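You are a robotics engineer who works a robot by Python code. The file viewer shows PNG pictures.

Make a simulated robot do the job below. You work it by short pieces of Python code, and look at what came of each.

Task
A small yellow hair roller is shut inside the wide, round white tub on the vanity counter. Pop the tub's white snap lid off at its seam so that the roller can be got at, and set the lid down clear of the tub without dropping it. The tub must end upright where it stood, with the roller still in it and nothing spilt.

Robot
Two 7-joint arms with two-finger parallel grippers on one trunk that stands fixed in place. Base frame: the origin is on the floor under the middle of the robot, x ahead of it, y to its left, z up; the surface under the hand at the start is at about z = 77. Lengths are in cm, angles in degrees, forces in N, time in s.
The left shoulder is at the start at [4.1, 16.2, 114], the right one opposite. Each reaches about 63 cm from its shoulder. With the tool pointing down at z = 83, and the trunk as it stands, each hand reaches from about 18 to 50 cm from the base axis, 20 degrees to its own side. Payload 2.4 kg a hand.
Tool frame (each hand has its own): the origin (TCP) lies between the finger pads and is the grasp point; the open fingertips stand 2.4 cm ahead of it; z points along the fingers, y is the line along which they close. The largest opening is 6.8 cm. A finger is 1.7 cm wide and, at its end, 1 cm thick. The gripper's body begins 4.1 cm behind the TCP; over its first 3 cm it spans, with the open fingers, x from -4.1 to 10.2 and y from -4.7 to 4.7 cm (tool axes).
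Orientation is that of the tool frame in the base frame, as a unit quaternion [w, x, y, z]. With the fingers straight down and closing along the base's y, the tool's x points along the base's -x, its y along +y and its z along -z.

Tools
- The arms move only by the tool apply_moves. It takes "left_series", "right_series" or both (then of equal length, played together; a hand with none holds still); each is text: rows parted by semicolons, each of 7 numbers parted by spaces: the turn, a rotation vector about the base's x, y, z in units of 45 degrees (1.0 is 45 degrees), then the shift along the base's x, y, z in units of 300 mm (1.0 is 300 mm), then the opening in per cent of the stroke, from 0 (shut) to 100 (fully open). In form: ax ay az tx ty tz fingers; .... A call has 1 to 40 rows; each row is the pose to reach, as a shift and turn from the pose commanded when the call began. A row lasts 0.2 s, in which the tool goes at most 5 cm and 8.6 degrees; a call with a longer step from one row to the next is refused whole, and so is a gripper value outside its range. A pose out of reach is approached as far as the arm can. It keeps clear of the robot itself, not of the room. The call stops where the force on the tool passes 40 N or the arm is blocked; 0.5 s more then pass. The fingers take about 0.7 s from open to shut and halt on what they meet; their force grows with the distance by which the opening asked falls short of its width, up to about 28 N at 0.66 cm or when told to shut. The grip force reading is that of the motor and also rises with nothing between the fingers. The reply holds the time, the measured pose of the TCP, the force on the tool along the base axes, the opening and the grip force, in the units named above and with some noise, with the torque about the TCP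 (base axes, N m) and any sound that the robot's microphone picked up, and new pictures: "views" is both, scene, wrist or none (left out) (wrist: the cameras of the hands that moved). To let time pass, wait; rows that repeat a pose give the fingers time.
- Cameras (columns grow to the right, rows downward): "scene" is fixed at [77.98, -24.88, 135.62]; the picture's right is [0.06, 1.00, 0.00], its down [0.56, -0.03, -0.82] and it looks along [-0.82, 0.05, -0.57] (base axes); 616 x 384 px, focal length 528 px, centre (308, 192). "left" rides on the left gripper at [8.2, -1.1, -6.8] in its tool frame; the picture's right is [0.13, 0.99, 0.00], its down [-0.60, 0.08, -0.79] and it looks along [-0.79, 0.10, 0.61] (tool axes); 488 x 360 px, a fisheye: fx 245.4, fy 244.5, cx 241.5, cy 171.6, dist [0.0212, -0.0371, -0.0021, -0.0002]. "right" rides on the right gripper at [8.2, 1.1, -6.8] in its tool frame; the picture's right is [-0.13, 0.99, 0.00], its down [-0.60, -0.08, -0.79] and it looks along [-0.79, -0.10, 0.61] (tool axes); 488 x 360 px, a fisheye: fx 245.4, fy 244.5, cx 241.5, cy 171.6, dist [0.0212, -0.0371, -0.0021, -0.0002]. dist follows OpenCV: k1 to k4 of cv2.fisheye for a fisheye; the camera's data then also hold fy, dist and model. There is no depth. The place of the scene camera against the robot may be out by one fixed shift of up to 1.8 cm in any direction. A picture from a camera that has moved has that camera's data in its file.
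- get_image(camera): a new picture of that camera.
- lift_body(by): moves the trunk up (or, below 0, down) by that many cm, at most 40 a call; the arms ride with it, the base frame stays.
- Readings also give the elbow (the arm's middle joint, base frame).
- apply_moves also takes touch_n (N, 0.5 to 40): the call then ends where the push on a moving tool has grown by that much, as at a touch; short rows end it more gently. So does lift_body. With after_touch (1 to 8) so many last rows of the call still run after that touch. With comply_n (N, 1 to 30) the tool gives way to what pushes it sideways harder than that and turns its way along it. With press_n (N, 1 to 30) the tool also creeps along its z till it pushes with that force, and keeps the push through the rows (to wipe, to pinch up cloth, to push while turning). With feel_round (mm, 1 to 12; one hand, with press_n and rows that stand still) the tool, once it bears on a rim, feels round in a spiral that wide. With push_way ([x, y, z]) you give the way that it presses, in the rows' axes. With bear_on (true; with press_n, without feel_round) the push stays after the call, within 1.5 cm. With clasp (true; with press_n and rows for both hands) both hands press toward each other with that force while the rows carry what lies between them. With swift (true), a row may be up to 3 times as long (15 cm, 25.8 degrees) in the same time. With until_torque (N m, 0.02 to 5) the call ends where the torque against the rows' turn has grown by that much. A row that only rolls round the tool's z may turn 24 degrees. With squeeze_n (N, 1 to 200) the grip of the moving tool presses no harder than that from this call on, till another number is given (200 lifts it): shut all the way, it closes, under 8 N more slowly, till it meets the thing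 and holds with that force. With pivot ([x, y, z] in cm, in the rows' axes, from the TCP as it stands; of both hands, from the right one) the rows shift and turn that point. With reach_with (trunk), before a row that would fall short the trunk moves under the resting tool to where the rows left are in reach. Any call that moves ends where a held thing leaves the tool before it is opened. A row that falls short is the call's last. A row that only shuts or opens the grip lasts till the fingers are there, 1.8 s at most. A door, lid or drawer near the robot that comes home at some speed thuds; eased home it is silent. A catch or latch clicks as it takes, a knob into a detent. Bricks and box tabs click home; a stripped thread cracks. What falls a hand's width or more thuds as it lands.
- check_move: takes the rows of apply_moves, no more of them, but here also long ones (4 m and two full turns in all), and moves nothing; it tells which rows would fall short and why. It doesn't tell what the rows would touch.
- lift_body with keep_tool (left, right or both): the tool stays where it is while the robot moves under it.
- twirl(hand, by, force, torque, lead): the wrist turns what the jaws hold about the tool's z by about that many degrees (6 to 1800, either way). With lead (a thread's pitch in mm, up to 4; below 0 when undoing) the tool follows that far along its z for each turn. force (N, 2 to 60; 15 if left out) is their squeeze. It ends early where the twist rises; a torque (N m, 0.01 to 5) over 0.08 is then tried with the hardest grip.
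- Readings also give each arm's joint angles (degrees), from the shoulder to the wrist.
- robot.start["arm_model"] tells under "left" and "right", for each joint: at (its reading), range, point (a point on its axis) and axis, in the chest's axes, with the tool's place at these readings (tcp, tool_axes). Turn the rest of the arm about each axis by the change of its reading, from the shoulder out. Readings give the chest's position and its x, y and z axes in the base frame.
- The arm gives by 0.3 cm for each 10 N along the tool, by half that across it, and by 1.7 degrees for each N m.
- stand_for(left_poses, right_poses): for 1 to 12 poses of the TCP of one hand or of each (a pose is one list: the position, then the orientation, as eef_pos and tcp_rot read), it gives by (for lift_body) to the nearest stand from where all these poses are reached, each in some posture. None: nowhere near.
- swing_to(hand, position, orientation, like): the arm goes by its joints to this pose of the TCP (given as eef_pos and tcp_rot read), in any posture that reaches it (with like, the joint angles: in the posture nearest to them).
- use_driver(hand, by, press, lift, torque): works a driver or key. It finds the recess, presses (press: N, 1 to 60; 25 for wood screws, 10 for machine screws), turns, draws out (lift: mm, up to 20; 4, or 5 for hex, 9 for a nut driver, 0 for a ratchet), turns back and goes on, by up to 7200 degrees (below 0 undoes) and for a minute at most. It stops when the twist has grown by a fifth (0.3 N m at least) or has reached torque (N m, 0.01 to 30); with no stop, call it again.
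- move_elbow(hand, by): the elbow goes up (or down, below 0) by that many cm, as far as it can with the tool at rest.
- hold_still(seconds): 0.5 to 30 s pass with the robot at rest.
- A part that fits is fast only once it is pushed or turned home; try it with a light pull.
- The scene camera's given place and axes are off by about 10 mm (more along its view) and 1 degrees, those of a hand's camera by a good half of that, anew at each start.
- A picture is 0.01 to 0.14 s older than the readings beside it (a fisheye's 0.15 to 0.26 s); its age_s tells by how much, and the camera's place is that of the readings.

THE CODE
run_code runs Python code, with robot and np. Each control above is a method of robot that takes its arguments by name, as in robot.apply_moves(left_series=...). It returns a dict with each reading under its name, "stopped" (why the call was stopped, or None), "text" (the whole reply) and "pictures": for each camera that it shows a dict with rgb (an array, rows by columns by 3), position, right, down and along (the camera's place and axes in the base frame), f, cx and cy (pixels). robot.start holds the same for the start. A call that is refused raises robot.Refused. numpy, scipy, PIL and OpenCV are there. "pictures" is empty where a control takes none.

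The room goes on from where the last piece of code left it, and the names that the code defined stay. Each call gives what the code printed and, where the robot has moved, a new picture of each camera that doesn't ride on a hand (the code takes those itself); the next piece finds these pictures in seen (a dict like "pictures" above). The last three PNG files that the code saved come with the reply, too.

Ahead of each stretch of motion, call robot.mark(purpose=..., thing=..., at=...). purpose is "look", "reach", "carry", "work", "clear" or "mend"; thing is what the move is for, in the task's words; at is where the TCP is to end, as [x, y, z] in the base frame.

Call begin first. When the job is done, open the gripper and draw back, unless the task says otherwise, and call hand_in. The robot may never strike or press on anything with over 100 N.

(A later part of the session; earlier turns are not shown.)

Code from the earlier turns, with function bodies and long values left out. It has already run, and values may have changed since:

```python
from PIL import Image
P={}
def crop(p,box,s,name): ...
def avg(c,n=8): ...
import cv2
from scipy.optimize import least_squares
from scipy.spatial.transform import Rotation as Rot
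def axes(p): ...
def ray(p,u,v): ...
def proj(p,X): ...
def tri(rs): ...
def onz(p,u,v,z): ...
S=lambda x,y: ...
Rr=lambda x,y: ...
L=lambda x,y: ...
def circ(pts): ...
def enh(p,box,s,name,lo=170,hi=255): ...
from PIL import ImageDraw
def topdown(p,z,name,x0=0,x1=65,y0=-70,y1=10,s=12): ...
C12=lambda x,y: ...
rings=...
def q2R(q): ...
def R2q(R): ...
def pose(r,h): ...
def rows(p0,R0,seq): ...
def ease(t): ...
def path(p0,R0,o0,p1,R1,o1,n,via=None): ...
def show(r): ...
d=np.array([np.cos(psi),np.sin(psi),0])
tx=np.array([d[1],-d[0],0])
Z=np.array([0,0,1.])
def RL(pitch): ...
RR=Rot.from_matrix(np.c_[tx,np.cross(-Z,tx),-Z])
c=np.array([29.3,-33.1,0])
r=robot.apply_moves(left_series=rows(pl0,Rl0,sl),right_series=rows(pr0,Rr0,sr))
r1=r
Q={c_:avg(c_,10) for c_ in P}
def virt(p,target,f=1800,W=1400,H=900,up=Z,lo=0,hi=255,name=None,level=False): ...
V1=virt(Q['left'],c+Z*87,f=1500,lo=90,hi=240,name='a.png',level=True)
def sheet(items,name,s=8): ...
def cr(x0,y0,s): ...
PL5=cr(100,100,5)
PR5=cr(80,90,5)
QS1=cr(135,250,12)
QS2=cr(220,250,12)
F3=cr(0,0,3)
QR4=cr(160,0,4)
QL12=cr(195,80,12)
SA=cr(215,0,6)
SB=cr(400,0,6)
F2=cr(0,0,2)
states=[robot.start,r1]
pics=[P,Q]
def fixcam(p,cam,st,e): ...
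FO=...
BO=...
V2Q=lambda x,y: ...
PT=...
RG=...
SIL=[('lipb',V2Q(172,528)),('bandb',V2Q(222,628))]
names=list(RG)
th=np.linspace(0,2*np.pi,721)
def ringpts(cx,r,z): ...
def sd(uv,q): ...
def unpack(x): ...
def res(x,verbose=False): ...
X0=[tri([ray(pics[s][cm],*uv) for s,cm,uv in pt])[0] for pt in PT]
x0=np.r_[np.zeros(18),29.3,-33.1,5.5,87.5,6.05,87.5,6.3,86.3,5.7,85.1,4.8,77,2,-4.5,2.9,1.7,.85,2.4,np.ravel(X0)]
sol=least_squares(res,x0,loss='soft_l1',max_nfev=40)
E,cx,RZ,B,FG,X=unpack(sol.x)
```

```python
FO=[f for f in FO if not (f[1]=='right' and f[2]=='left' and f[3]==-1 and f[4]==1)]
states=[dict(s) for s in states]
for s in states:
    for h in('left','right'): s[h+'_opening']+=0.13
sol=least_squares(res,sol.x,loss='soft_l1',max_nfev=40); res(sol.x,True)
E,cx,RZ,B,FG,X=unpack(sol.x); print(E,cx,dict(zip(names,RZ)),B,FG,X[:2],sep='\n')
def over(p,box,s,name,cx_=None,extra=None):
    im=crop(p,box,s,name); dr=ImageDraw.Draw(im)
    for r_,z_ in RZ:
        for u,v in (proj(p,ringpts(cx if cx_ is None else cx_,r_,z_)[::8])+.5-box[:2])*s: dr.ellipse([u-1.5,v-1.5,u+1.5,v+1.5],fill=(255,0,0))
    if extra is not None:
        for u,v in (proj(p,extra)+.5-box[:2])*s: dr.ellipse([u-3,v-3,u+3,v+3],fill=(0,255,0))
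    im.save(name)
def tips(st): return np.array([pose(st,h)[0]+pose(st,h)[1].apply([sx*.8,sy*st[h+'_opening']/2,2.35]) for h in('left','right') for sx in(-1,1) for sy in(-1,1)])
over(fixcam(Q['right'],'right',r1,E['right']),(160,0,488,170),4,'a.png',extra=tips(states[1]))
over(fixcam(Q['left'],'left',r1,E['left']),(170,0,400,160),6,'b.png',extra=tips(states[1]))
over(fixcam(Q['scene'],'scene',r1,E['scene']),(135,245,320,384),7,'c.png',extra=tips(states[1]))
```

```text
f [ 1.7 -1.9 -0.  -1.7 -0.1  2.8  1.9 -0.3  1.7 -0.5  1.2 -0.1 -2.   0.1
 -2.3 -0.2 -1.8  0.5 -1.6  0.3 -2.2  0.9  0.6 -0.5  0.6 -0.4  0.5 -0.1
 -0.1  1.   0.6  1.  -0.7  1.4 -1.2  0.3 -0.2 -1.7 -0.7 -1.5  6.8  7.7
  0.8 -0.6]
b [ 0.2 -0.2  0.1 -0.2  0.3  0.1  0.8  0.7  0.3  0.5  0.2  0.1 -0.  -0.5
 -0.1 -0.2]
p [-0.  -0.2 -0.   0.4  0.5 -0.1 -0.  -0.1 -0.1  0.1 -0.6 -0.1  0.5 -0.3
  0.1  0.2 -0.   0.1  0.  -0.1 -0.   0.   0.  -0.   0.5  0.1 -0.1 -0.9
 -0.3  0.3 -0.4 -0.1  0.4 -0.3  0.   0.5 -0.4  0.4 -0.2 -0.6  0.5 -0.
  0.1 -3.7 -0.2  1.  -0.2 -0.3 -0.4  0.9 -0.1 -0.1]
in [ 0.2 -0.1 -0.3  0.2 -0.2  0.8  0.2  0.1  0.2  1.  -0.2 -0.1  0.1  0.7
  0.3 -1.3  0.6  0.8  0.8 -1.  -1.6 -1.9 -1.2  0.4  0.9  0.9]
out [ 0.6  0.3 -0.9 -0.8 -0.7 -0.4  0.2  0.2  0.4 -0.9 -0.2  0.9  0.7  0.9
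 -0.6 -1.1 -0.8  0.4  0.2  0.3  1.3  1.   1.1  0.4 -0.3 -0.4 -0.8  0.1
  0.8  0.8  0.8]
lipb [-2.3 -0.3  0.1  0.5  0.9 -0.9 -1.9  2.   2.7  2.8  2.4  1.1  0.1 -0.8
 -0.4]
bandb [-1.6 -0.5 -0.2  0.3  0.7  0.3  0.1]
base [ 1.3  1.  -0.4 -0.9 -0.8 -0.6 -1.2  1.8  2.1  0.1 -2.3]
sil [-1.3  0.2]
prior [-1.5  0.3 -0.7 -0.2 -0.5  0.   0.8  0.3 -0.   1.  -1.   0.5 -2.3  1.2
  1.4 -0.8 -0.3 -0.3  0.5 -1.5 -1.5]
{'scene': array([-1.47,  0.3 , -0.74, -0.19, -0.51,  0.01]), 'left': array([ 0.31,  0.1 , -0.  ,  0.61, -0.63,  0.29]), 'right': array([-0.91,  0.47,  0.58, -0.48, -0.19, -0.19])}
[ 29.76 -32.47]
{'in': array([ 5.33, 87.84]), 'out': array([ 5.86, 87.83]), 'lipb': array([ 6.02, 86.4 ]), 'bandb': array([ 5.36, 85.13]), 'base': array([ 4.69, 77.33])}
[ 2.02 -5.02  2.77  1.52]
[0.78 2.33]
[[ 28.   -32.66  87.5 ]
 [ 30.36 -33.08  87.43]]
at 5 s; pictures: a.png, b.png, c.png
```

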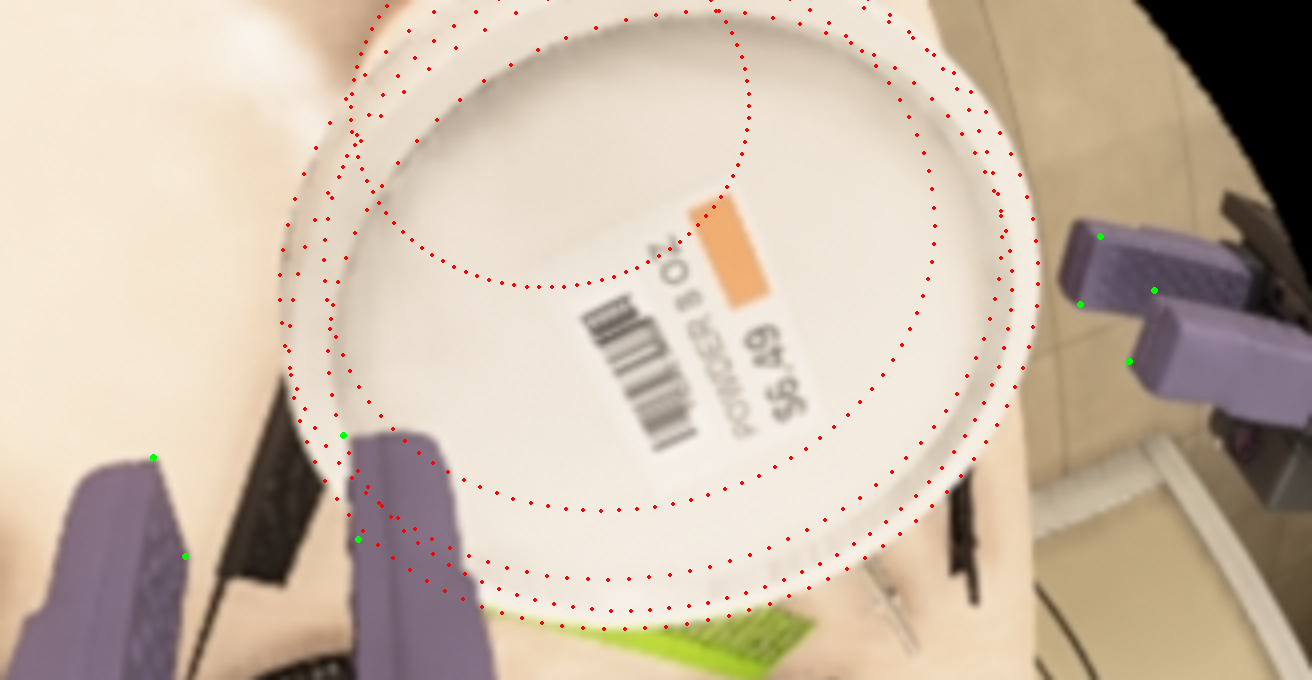

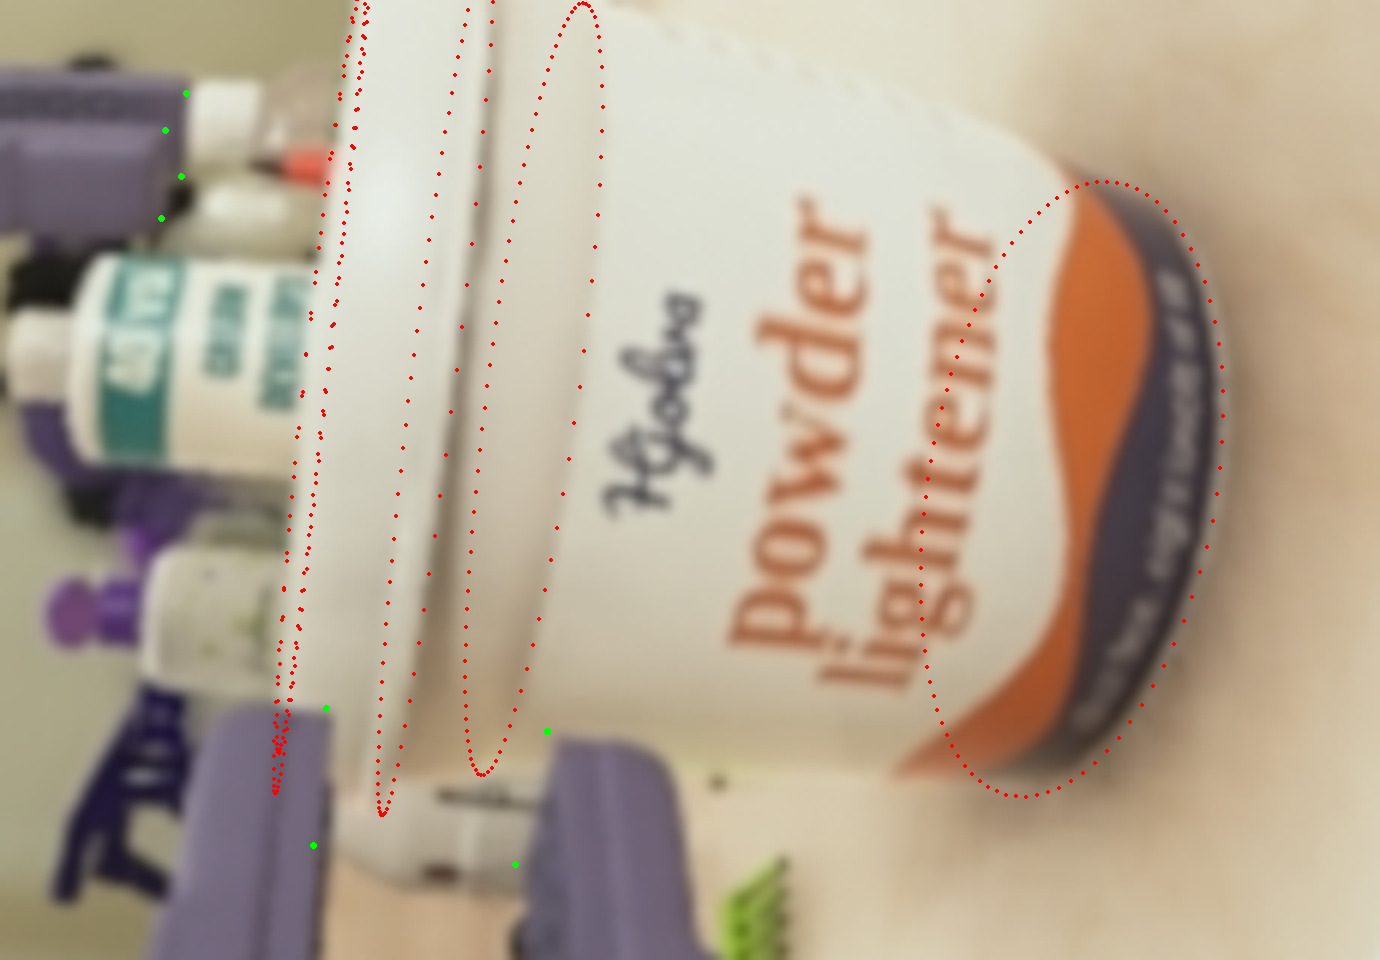

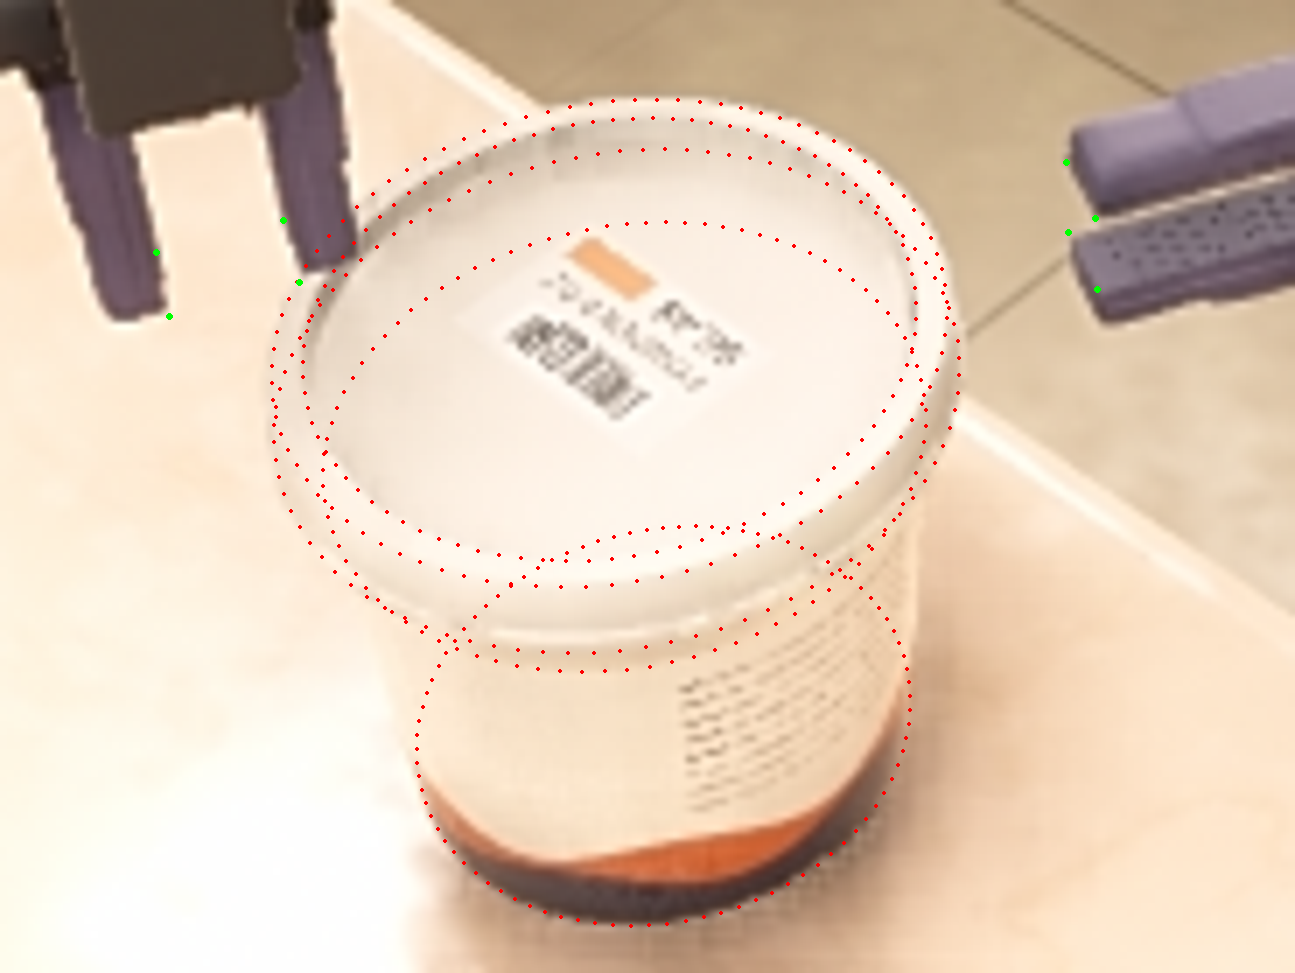

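```python
c=np.array([cx[0],cx[1],0.])
PITCH=8.5; W0=2.6; Rl=RL(PITCH); zl=Rl.apply([0,0,1]); yl=Rl.apply([0,1,0])
# upper finger's inner tip edge at first touch: r=5.57, z=85.1
pl_touch=c-d*5.57+Z*85.1+yl*W0/2-zl*2.4
print(pl_touch,zl,yl)
pl,Rl_=pose(r,'left')
print(robot.check_move(left_series=rows(pl,Rl_,[(pl_touch-d,Rl,W0),(pl_touch,Rl,W0),(pl_touch+d*1.8,Rl,W0)]))['text'])
for by in(0,-6): print(np.linalg.norm(pl_touch+1.5*d-zl*16.5-np.array([4,16.2,114.2+by])))
```

```text
[ 27.37 -25.1   83.46] [ 0.31 -0.94  0.15] [ 0.05 -0.14 -0.99]
left hand would fall short: row 2, 3 (row 2: the arm would meet the robot's body; short by 0.9 cm and 0.0 degrees; the last pose is in reach with the trunk moved by -5.0 cm; with reach_with the robot looks for a place from which the rows are in reach)
46.83929057324755
42.79915092022826
at 5 s; pictures: scene
```

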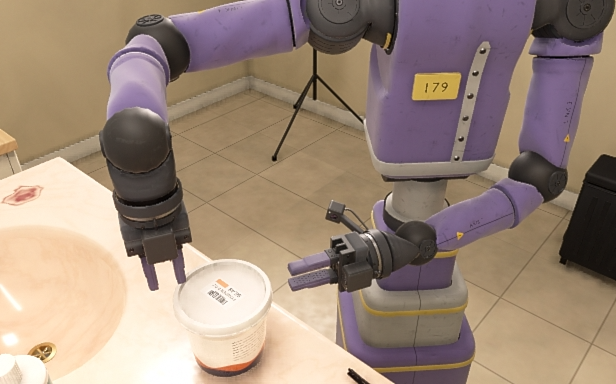

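```python
robot.mark(purpose='reach',thing="the tub's seam",at=[round(float(v),1) for v in pl_touch])
r=robot.lift_body(by=-8,keep_tool='both'); show(r)
print(r['left_joint angles'],r['right_joint angles'],r['left_elbow'],r['chest position'])
pl,Rl_=pose(r,'left'); pr,Rr_=pose(r,'right')
print(robot.check_move(left_series=rows(pl,Rl_,[(pl_touch-d,Rl,W0),(pl_touch,Rl,W0),(pl_touch+d*1.8,Rl,W0)]))['text'])
pr_pin=c+d*5.58+Z*89.85
print(robot.check_move(right_series=rows(pr,Rr_,[(pr_pin,RR,2),(pr_pin+Z*4,RR,2),([19,-47.8,90],RR,2),([19,-47.8,80.5],RR,2)]))['text'])
```

```text
t 7.1 stopped None
left [25.63, -21.85, 86.39] [0.11, -0.11, 0.699, -0.698] F [0.6, -0.8, 0.6] T [0.0, 0.01, -0.01] o 1.68 g 0.1
right [31.07, -38.52, 93.27] [0.0, -0.154, 0.988, 0.002] F [-0.6, -0.8, -0.7] T [0.02, 0.02, -0.02] o 2.0 g 0.1
[29.8, 4.6, -74.9, 102.0, -6.2, -14.2, 118.6] [47.3, 85.6, -27.3, 99.1, 88.6, -102.8, -6.3] [14.86, 15.39, 83.76] [3.63, -0.23, 106.31]
every row is in reach
every row is in reach
at 7 s; pictures: scene
```

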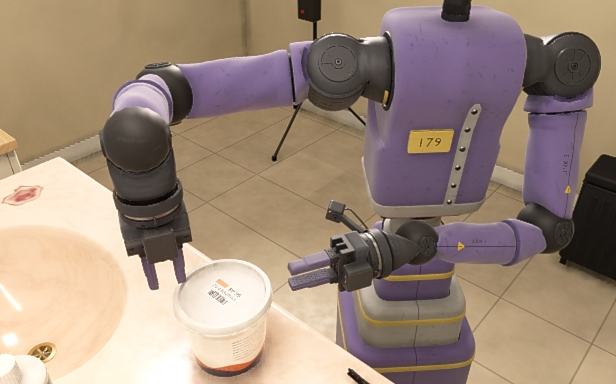

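```python
def L3(v): return [round(float(x),1) for x in v]
def look(r,n=6):
    global Q,QF
    Q={k:avg(k,n) for k in P}; QF={k:fixcam(Q[k],k,r,E[k]) for k in Q}
    v=virt(QF['left'],c-d*3.5+Z*85,f=1100,W=1300,H=900,lo=30,hi=245,name='a.png')
    crop(Q['right'],(140,0,488,230),4,'b.png'); crop(Q['scene'],(130,230,340,384),6,'c.png'); return v
robot.mark(purpose='reach',thing="the snap lid's rim",at=L3(pr_pin))
r=robot.apply_moves(left_series=rows(pl,Rl_,path(pl,Rl_,1.6,pl_touch-d*0.9,Rl,W0,7,via=[pl_touch-d*2.5])),right_series=rows(pr,Rr_,path(pr,Rr_,2.0,pr_pin+Z*0.5,RR,2.0,7,via=[pr_pin+Z*2]))); show(r)
V=look(r)
over(QF['right'],(140,0,488,230),4,'b.png',extra=tips(r))
```

```text
t 8.9 stopped None
left [27.1, -24.31, 83.42] [-0.118, 0.103, -0.644, 0.749] F [0.1, -0.6, -0.2] T [0.02, -0.01, 0.04] o 2.5 g 0.1
right [31.3, -37.83, 90.26] [0.0, -0.159, 0.987, -0.002] F [0.6, -0.7, 0.4] T [-0.01, 0.01, -0.01] o 2.0 g 0.2
   left joints allow a turn about the tool's z of: [70.0, -120.0]
   right joints allow a turn about the tool's z of: [170.0, -160.0]
at 9 s; pictures: scene, a.png, c.png, b.png
```

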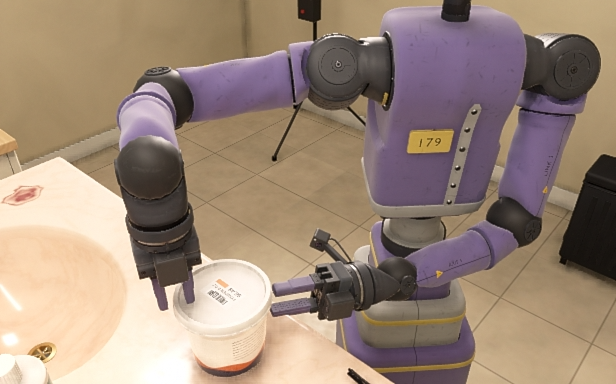

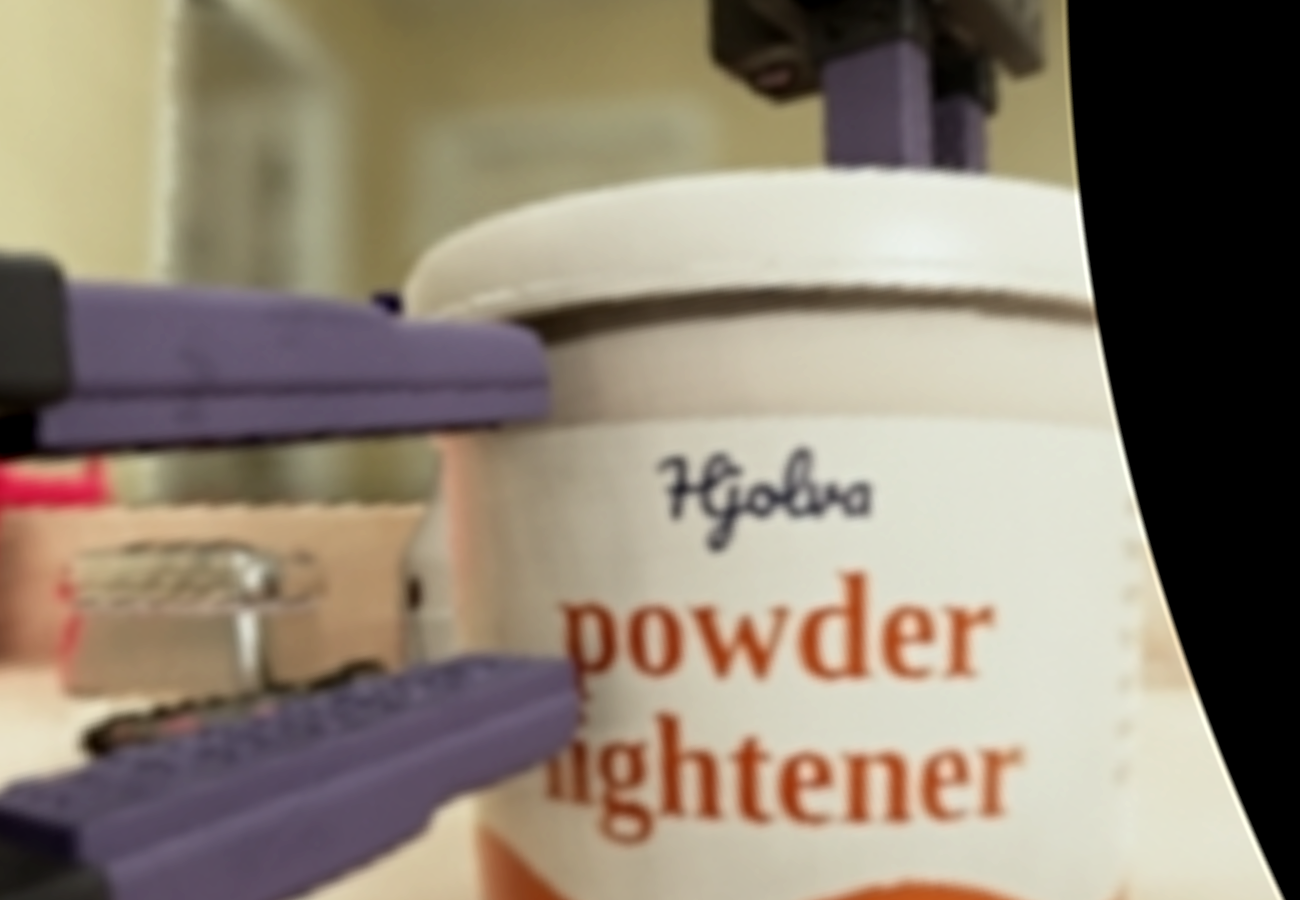

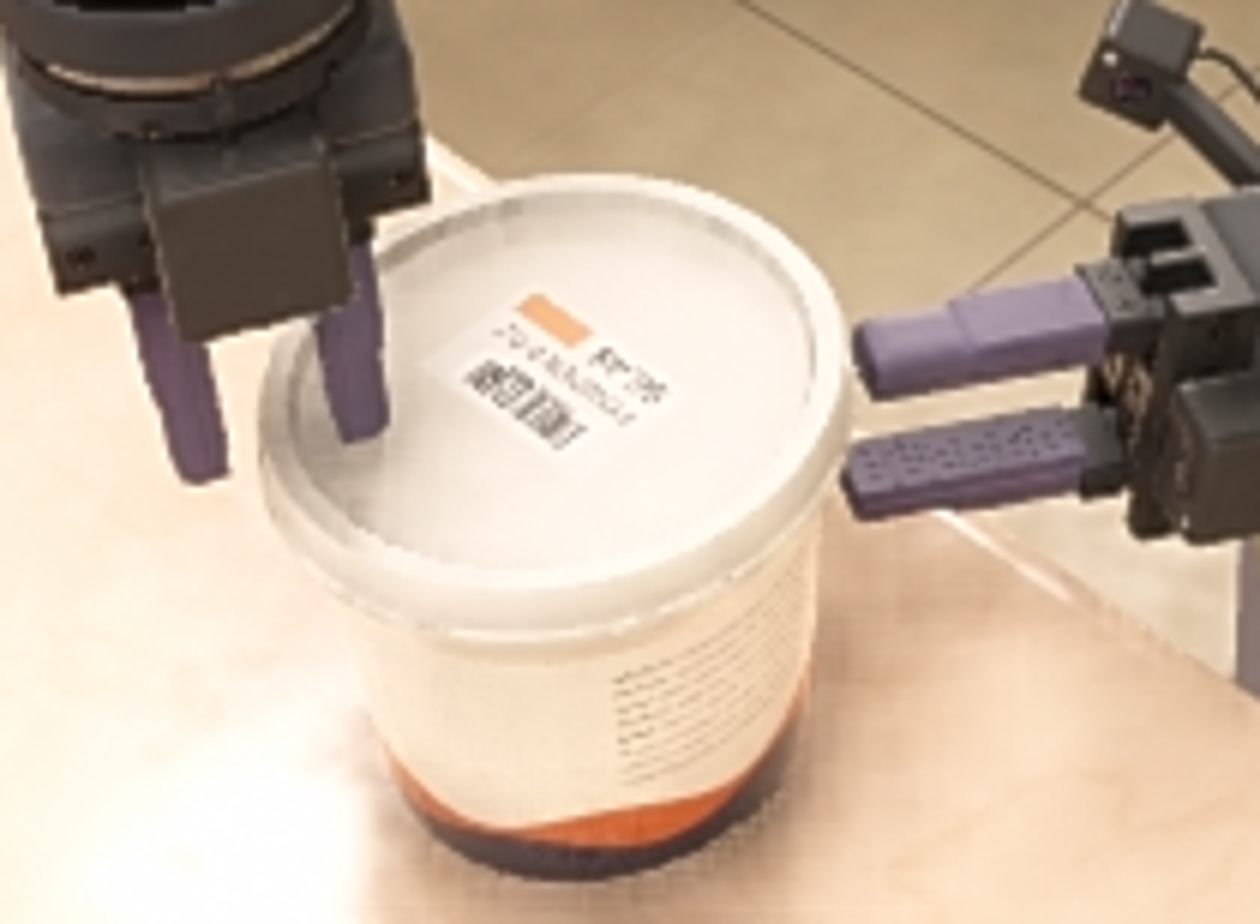

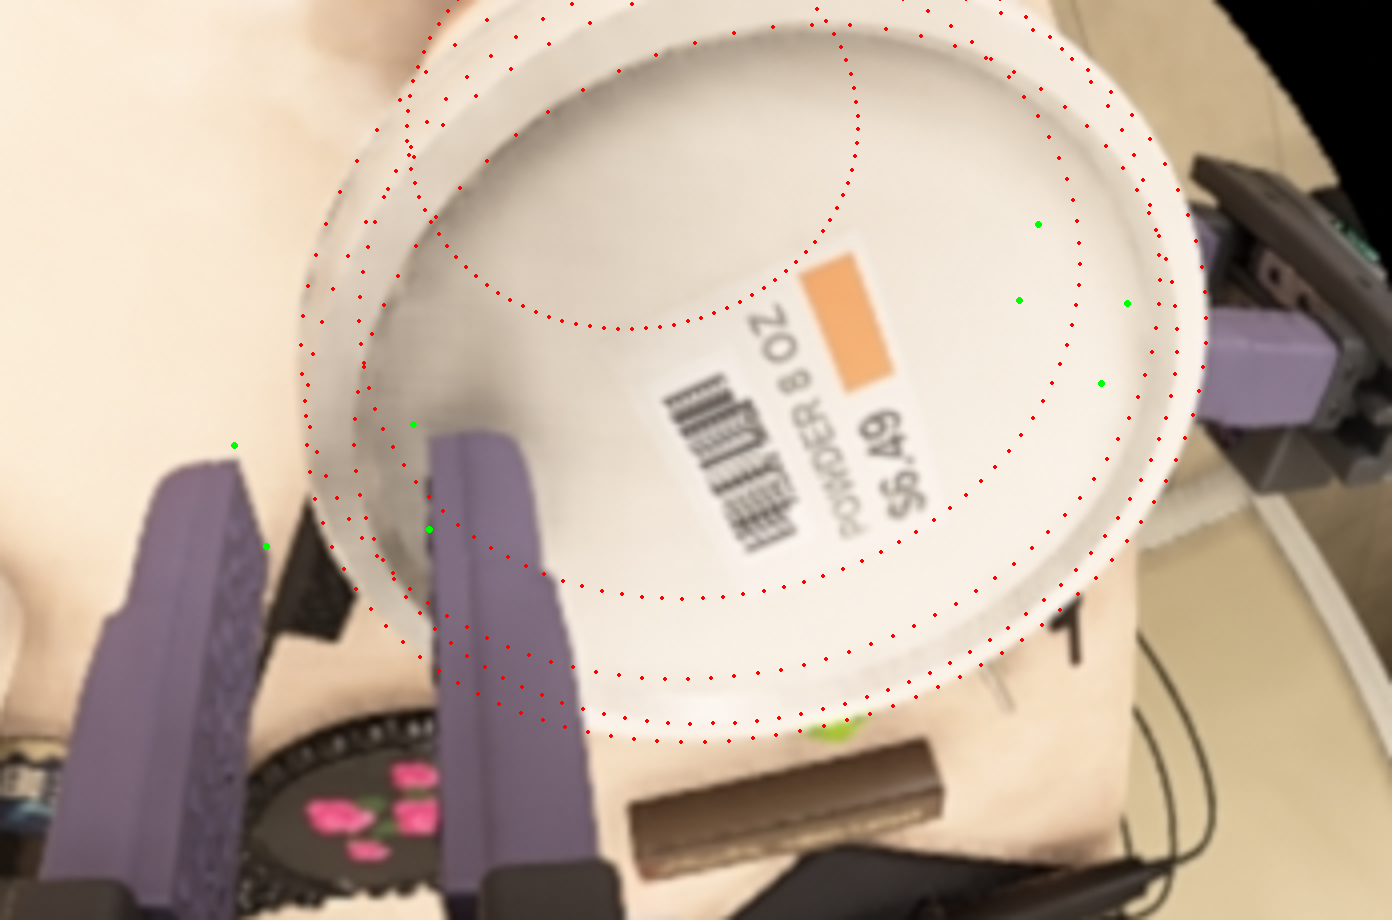

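```python
def rel(h,steps,**kw):
    # steps: (shift cm, rotvec deg, opening cm)
    s='; '.join(' '.join(f'{v:.5f}' for v in [*(np.array(rv,float)/45),*(np.array(t,float)/30),np.clip(o/6.8*100,0,100)]) for t,rv,o in steps)
    return robot.apply_moves(**{h+'_series':s},**kw)
O=np.zeros(3)
virt(QF['left'],c+np.array([-3,5,86.3]),f=2200,W=1400,H=700,lo=60,hi=245,name='d.png')
r=rel('right',[(np.array([0.1,0.03,0])*min(1,i/2)-Z*0.12*i,O,2.0) for i in range(1,10)],touch_n=2.5); show(r)
crop(avg('right',4),(140,0,488,230),4,'b.png')
```

```text
t 10.0 stopped stopped in row 3 (right hand): the force on the tool changed by as much as was asked; the commanded pose now lies on the row's line, as far along as the tool got
left [27.09, -24.31, 83.42] [-0.118, 0.103, -0.644, 0.749] F [0.3, -0.4, -0.5] T [0.01, 0.04, -0.02] o 2.5 g 0.0
right [31.48, -37.86, 90.22] [0.0, -0.159, 0.987, -0.002] F [0.6, 0.2, -0.4] T [-0.01, -0.02, 0.01] o 2.0 g 0.0
   right joints allow a turn about the tool's z of: [170.0, -160.0]
   stopped in row 3 (right hand): the force on the tool changed by as much as was asked; the commanded pose now lies on the row's line, as far along as the tool got
at 10 s; pictures: scene, d.png, b.png
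```

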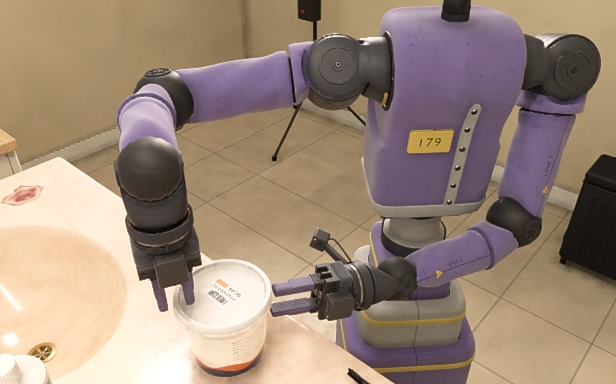

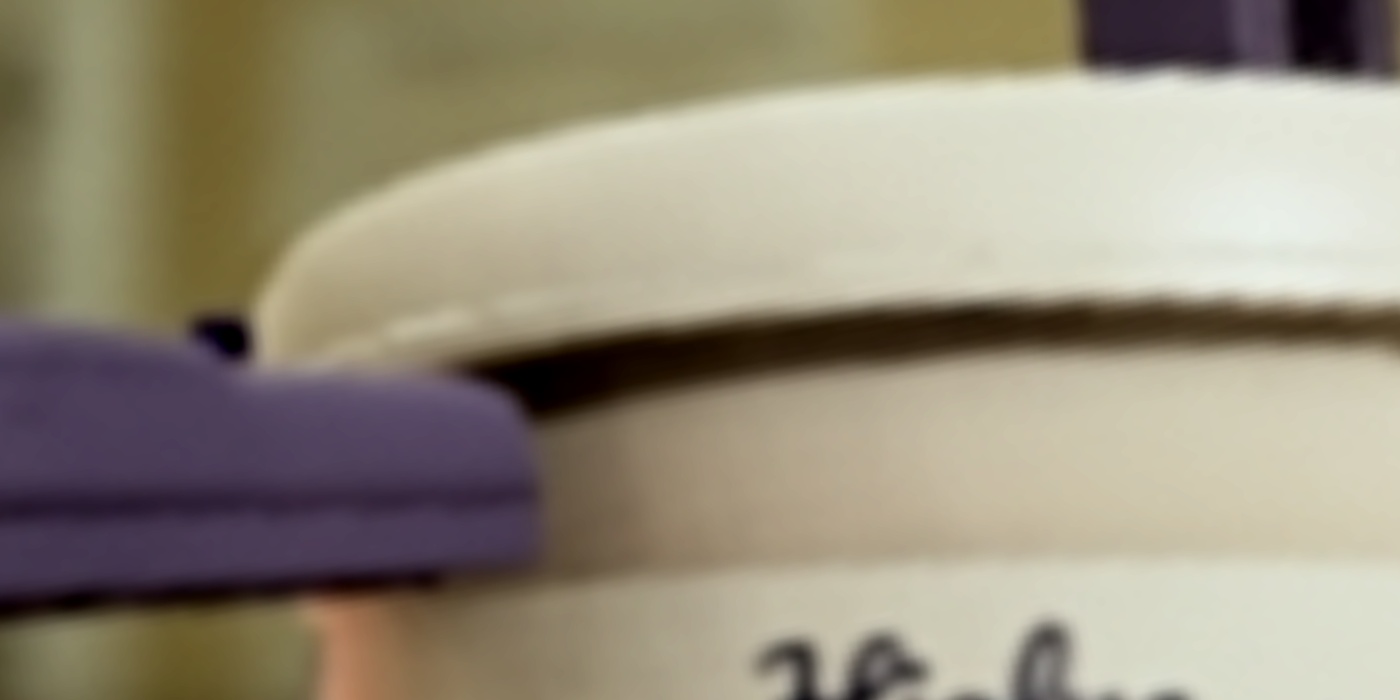

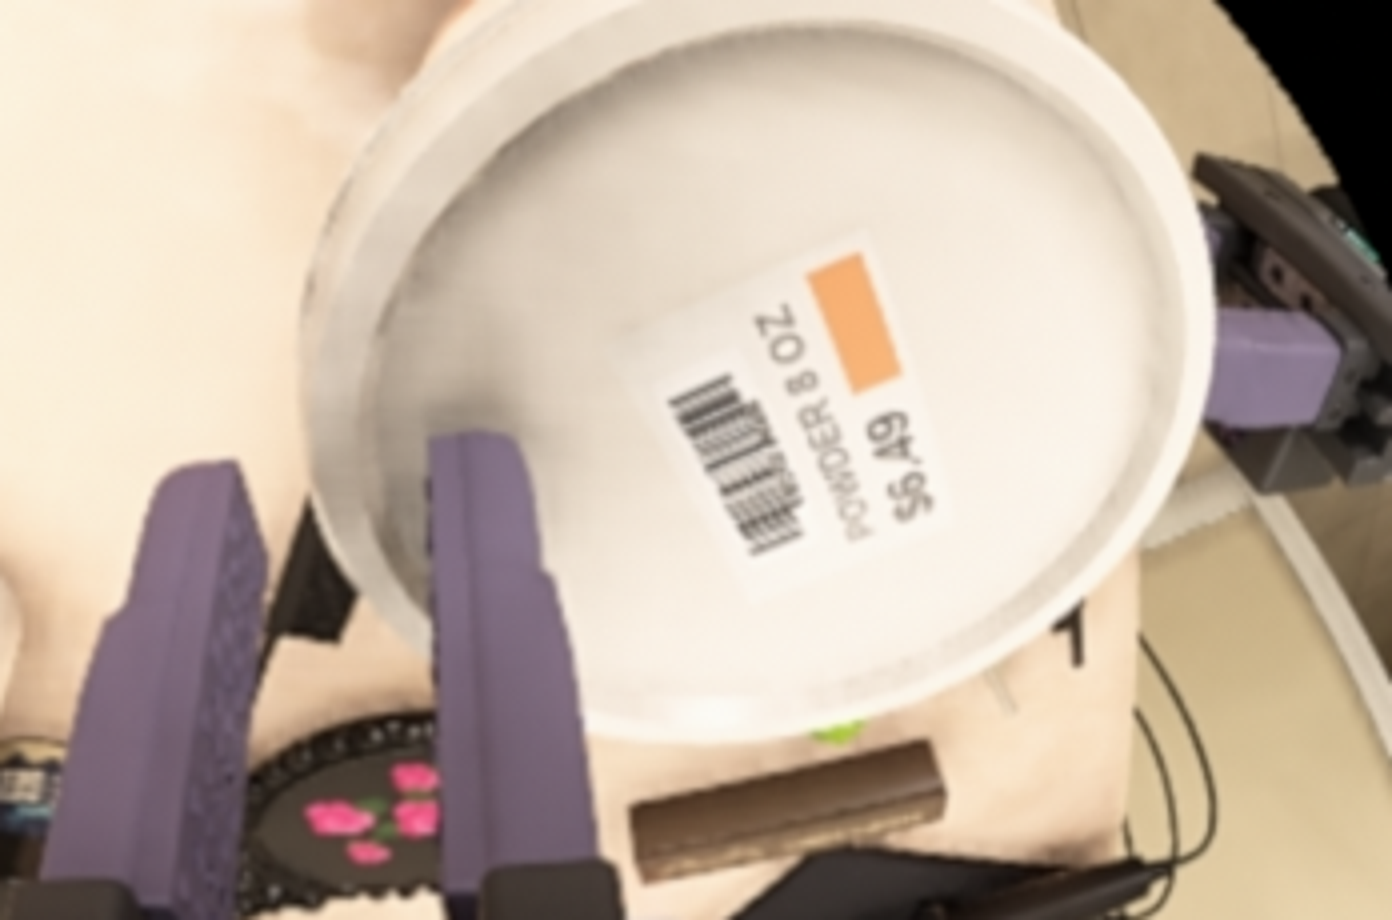

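```python
r=rel('right',[(-Z*0.1*i,O,2.0) for i in range(1,10)],touch_n=5); show(r)
crop(avg('right',4),(140,0,488,230),4,'b.png')
```

```text
t 11.2 stopped stopped in row 4 (right hand): the force on the tool changed by as much as was asked; the commanded pose now lies on the row's line, as far along as the tool got
left [27.1, -24.3, 83.42] [-0.119, 0.103, -0.644, 0.749] F [-0.4, 0.1, 0.4] T [0.04, 0.01, 0.0] o 2.5 g 0.2
right [31.49, -37.84, 90.06] [0.0, -0.159, 0.987, -0.002] F [-0.1, -0.5, 0.7] T [0.01, 0.03, 0.03] o 2.0 g 0.0
   right joints allow a turn about the tool's z of: [170.0, -160.0]
   stopped in row 4 (right hand): the force on the tool changed by as much as was asked; the commanded pose now lies on the row's line, as far along as the tool got
at 11 s; pictures: scene, b.png
```

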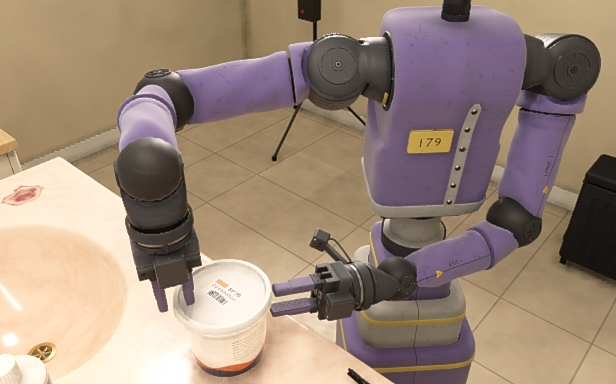

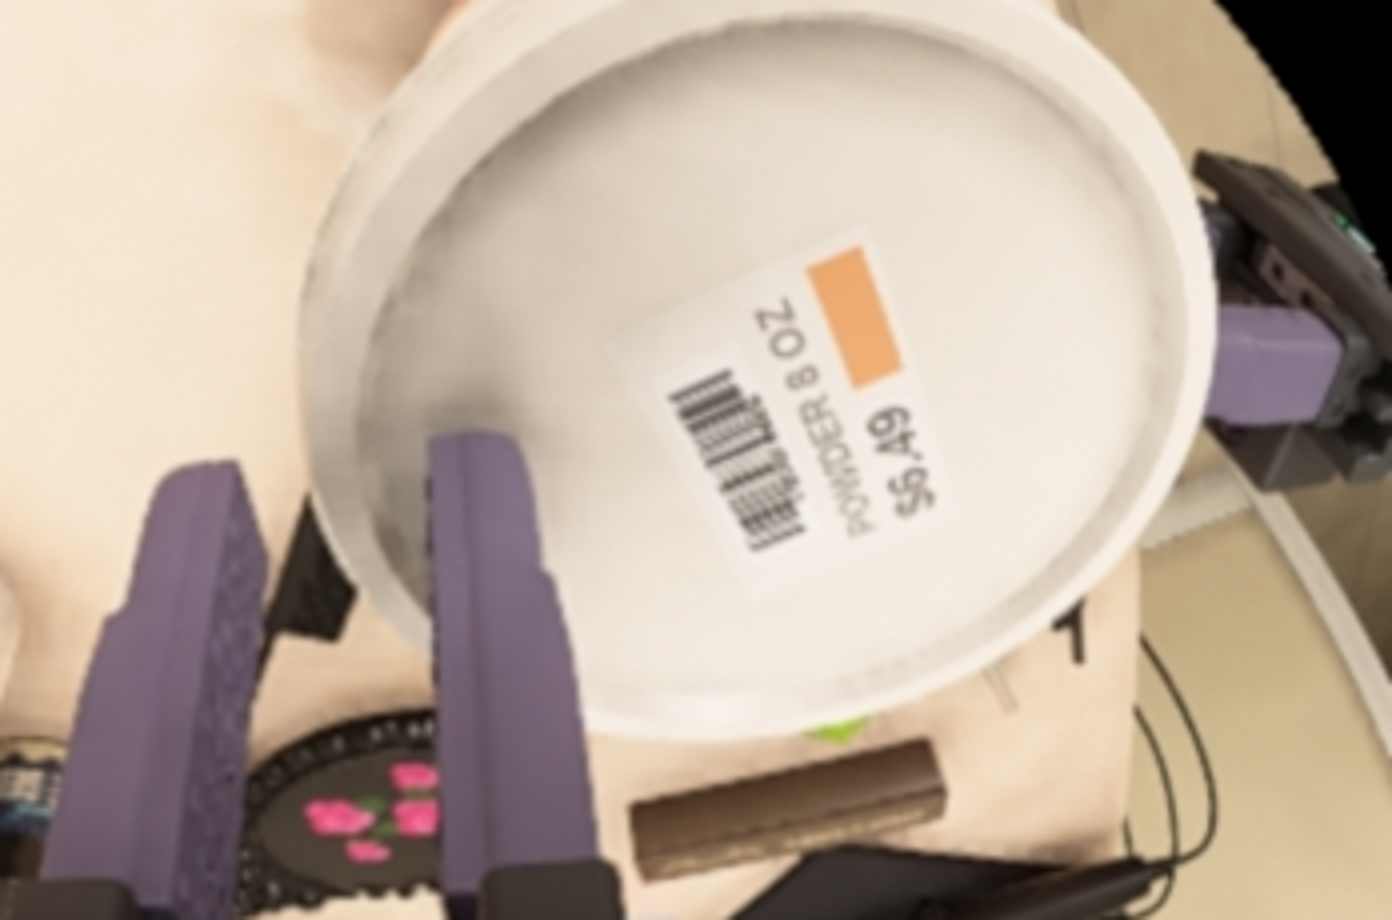

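```python
r=rel('right',[(-Z*0.03,O,o) for o in [1.6,1.2,0.8,0.4,0,0,0]]); show(r)
V=look(r)
```

```text
t 13.2 stopped None
left [27.08, -24.3, 83.42] [-0.118, 0.103, -0.644, 0.749] F [-0.2, -0.2, -0.2] T [-0.02, 0.03, -0.03] o 2.5 g 0.1
right [31.42, -37.82, 90.11] [0.001, -0.158, 0.987, -0.001] F [-0.3, 0.6, 4.1] T [0.05, -0.02, 0.02] o 0.01 g 21.4
   right joints allow a turn about the tool's z of: [170.0, -160.0]
at 13 s; pictures: scene, a.png, b.png, c.png
```

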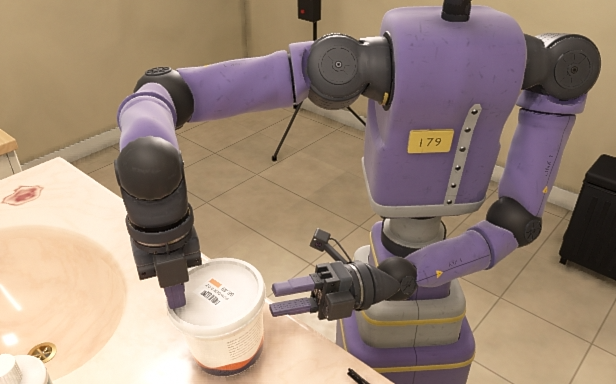

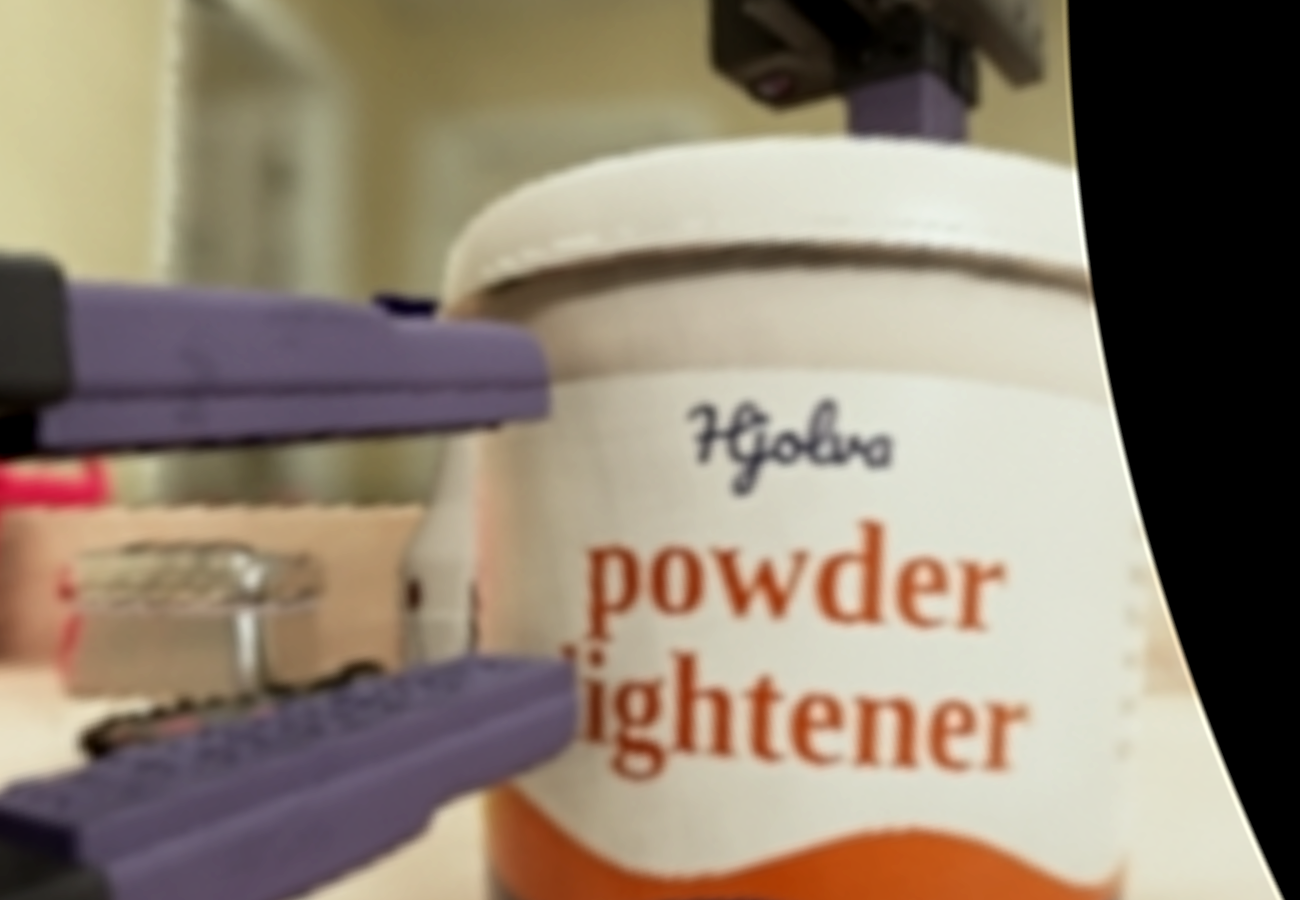

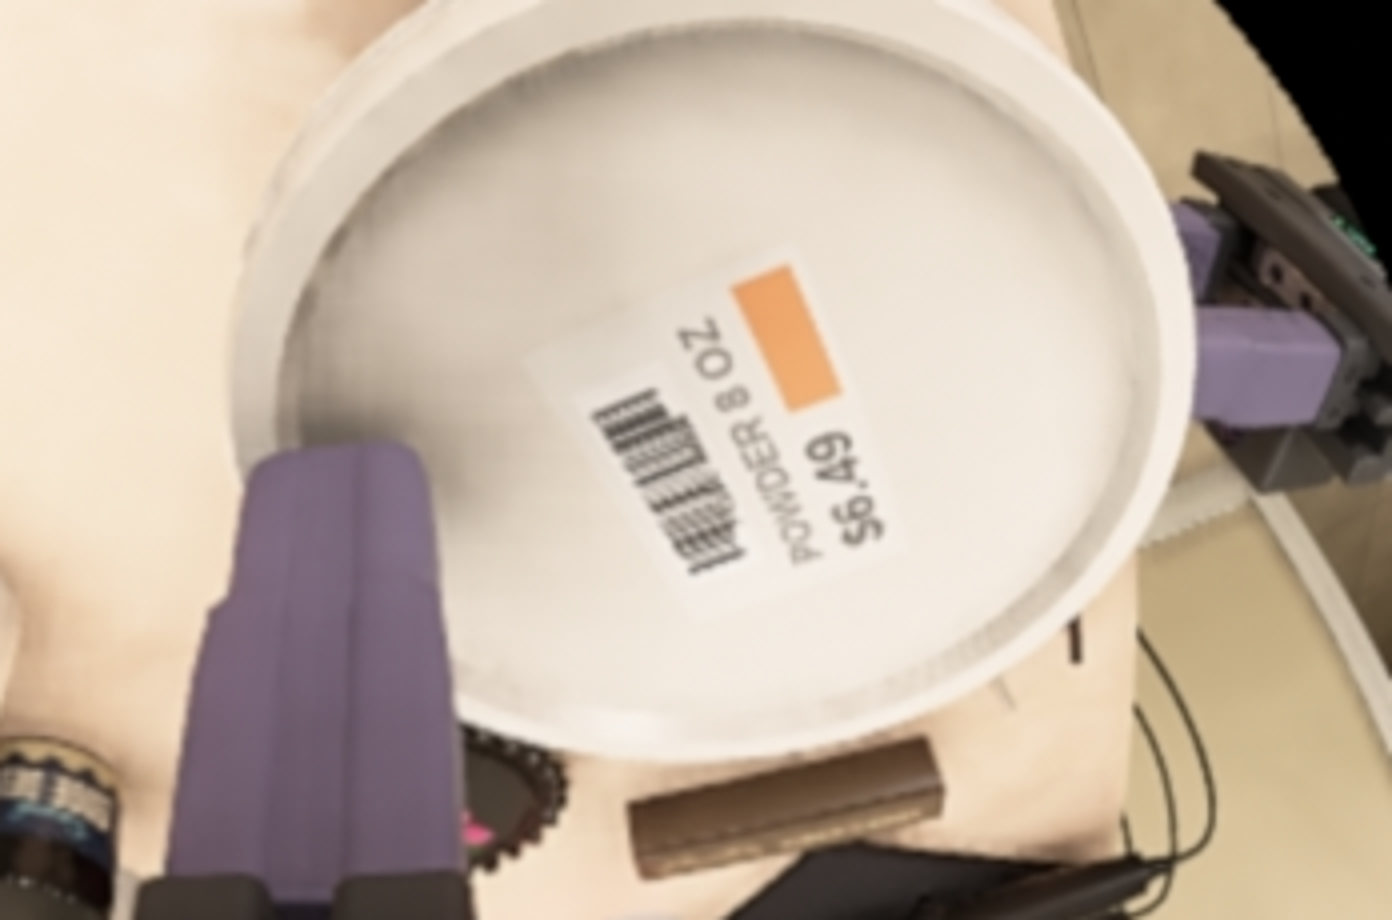

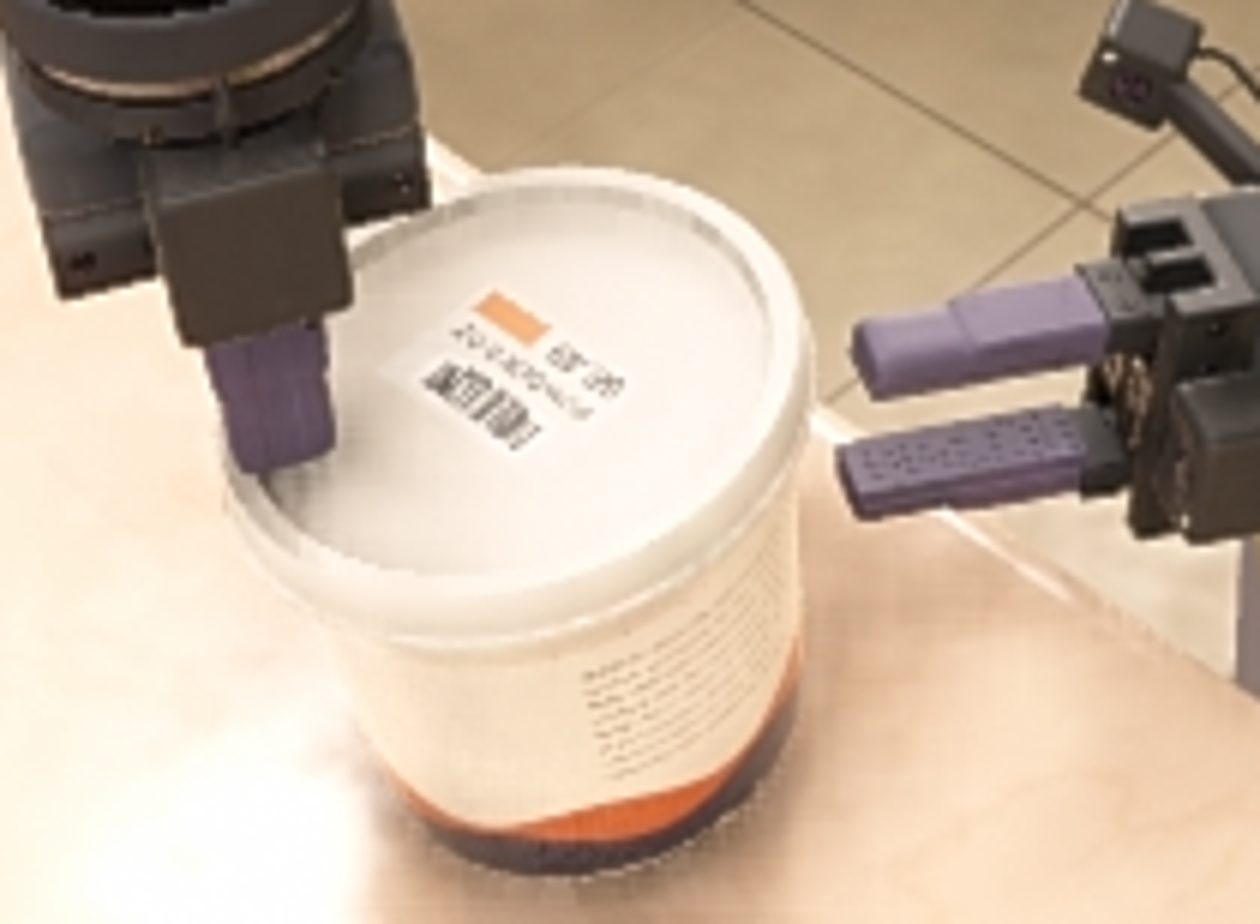

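```python
RB=cr(140,0,4); SC=cr(130,230,6)
Xo=tri([ray(QF['right'],*RB(785,338)),ray(QF['scene'],*SC(511,318))]); print(Xo, Xo[0]-X[0], (Xo[0]-X[0])@d,(Xo[0]-X[0])@tx)
back=-(Xo[0]-X[0]); back[2]=0
pr,Rr_=pose(r,'right')
pr_back=c+d*(6.05+1.0+0.35)+Z*(86.0+2.4)
robot.mark(purpose='mend',thing="the tub",at=L3(pr+back+Z*0.6))
r=rel('right',[(back*s+Z*z,O,0) for s,z in [(0.2,0.02),(0.45,0.04),(0.7,0.06),(0.9,0.08),(1,0.15),(1,0.4),(1,0.7)]]); show(r)
V=look(r); over(QF['right'],(140,0,488,230),4,'b.png'); over(QF['scene'],(130,230,340,384),6,'c.png')
```

```text
(array([ 28.27, -33.55,  87.81]), [0.07, 0.07]) [ 0.26 -0.89  0.31] 0.9264698950083425 0.02625470261307177
t 14.9 stopped None
left [27.09, -24.3, 83.41] [-0.118, 0.103, -0.644, 0.749] F [1.1, -0.2, 0.7] T [0.02, -0.02, 0.01] o 2.5 g 0.1
right [31.15, -36.9, 90.89] [0.0, -0.158, 0.987, -0.002] F [0.0, 1.0, -0.2] T [0.01, 0.03, -0.02] o 0.01 g 21.9
   right joints allow a turn about the tool's z of: [170.0, -160.0]
at 15 s; pictures: scene, a.png, b.png, c.png
```

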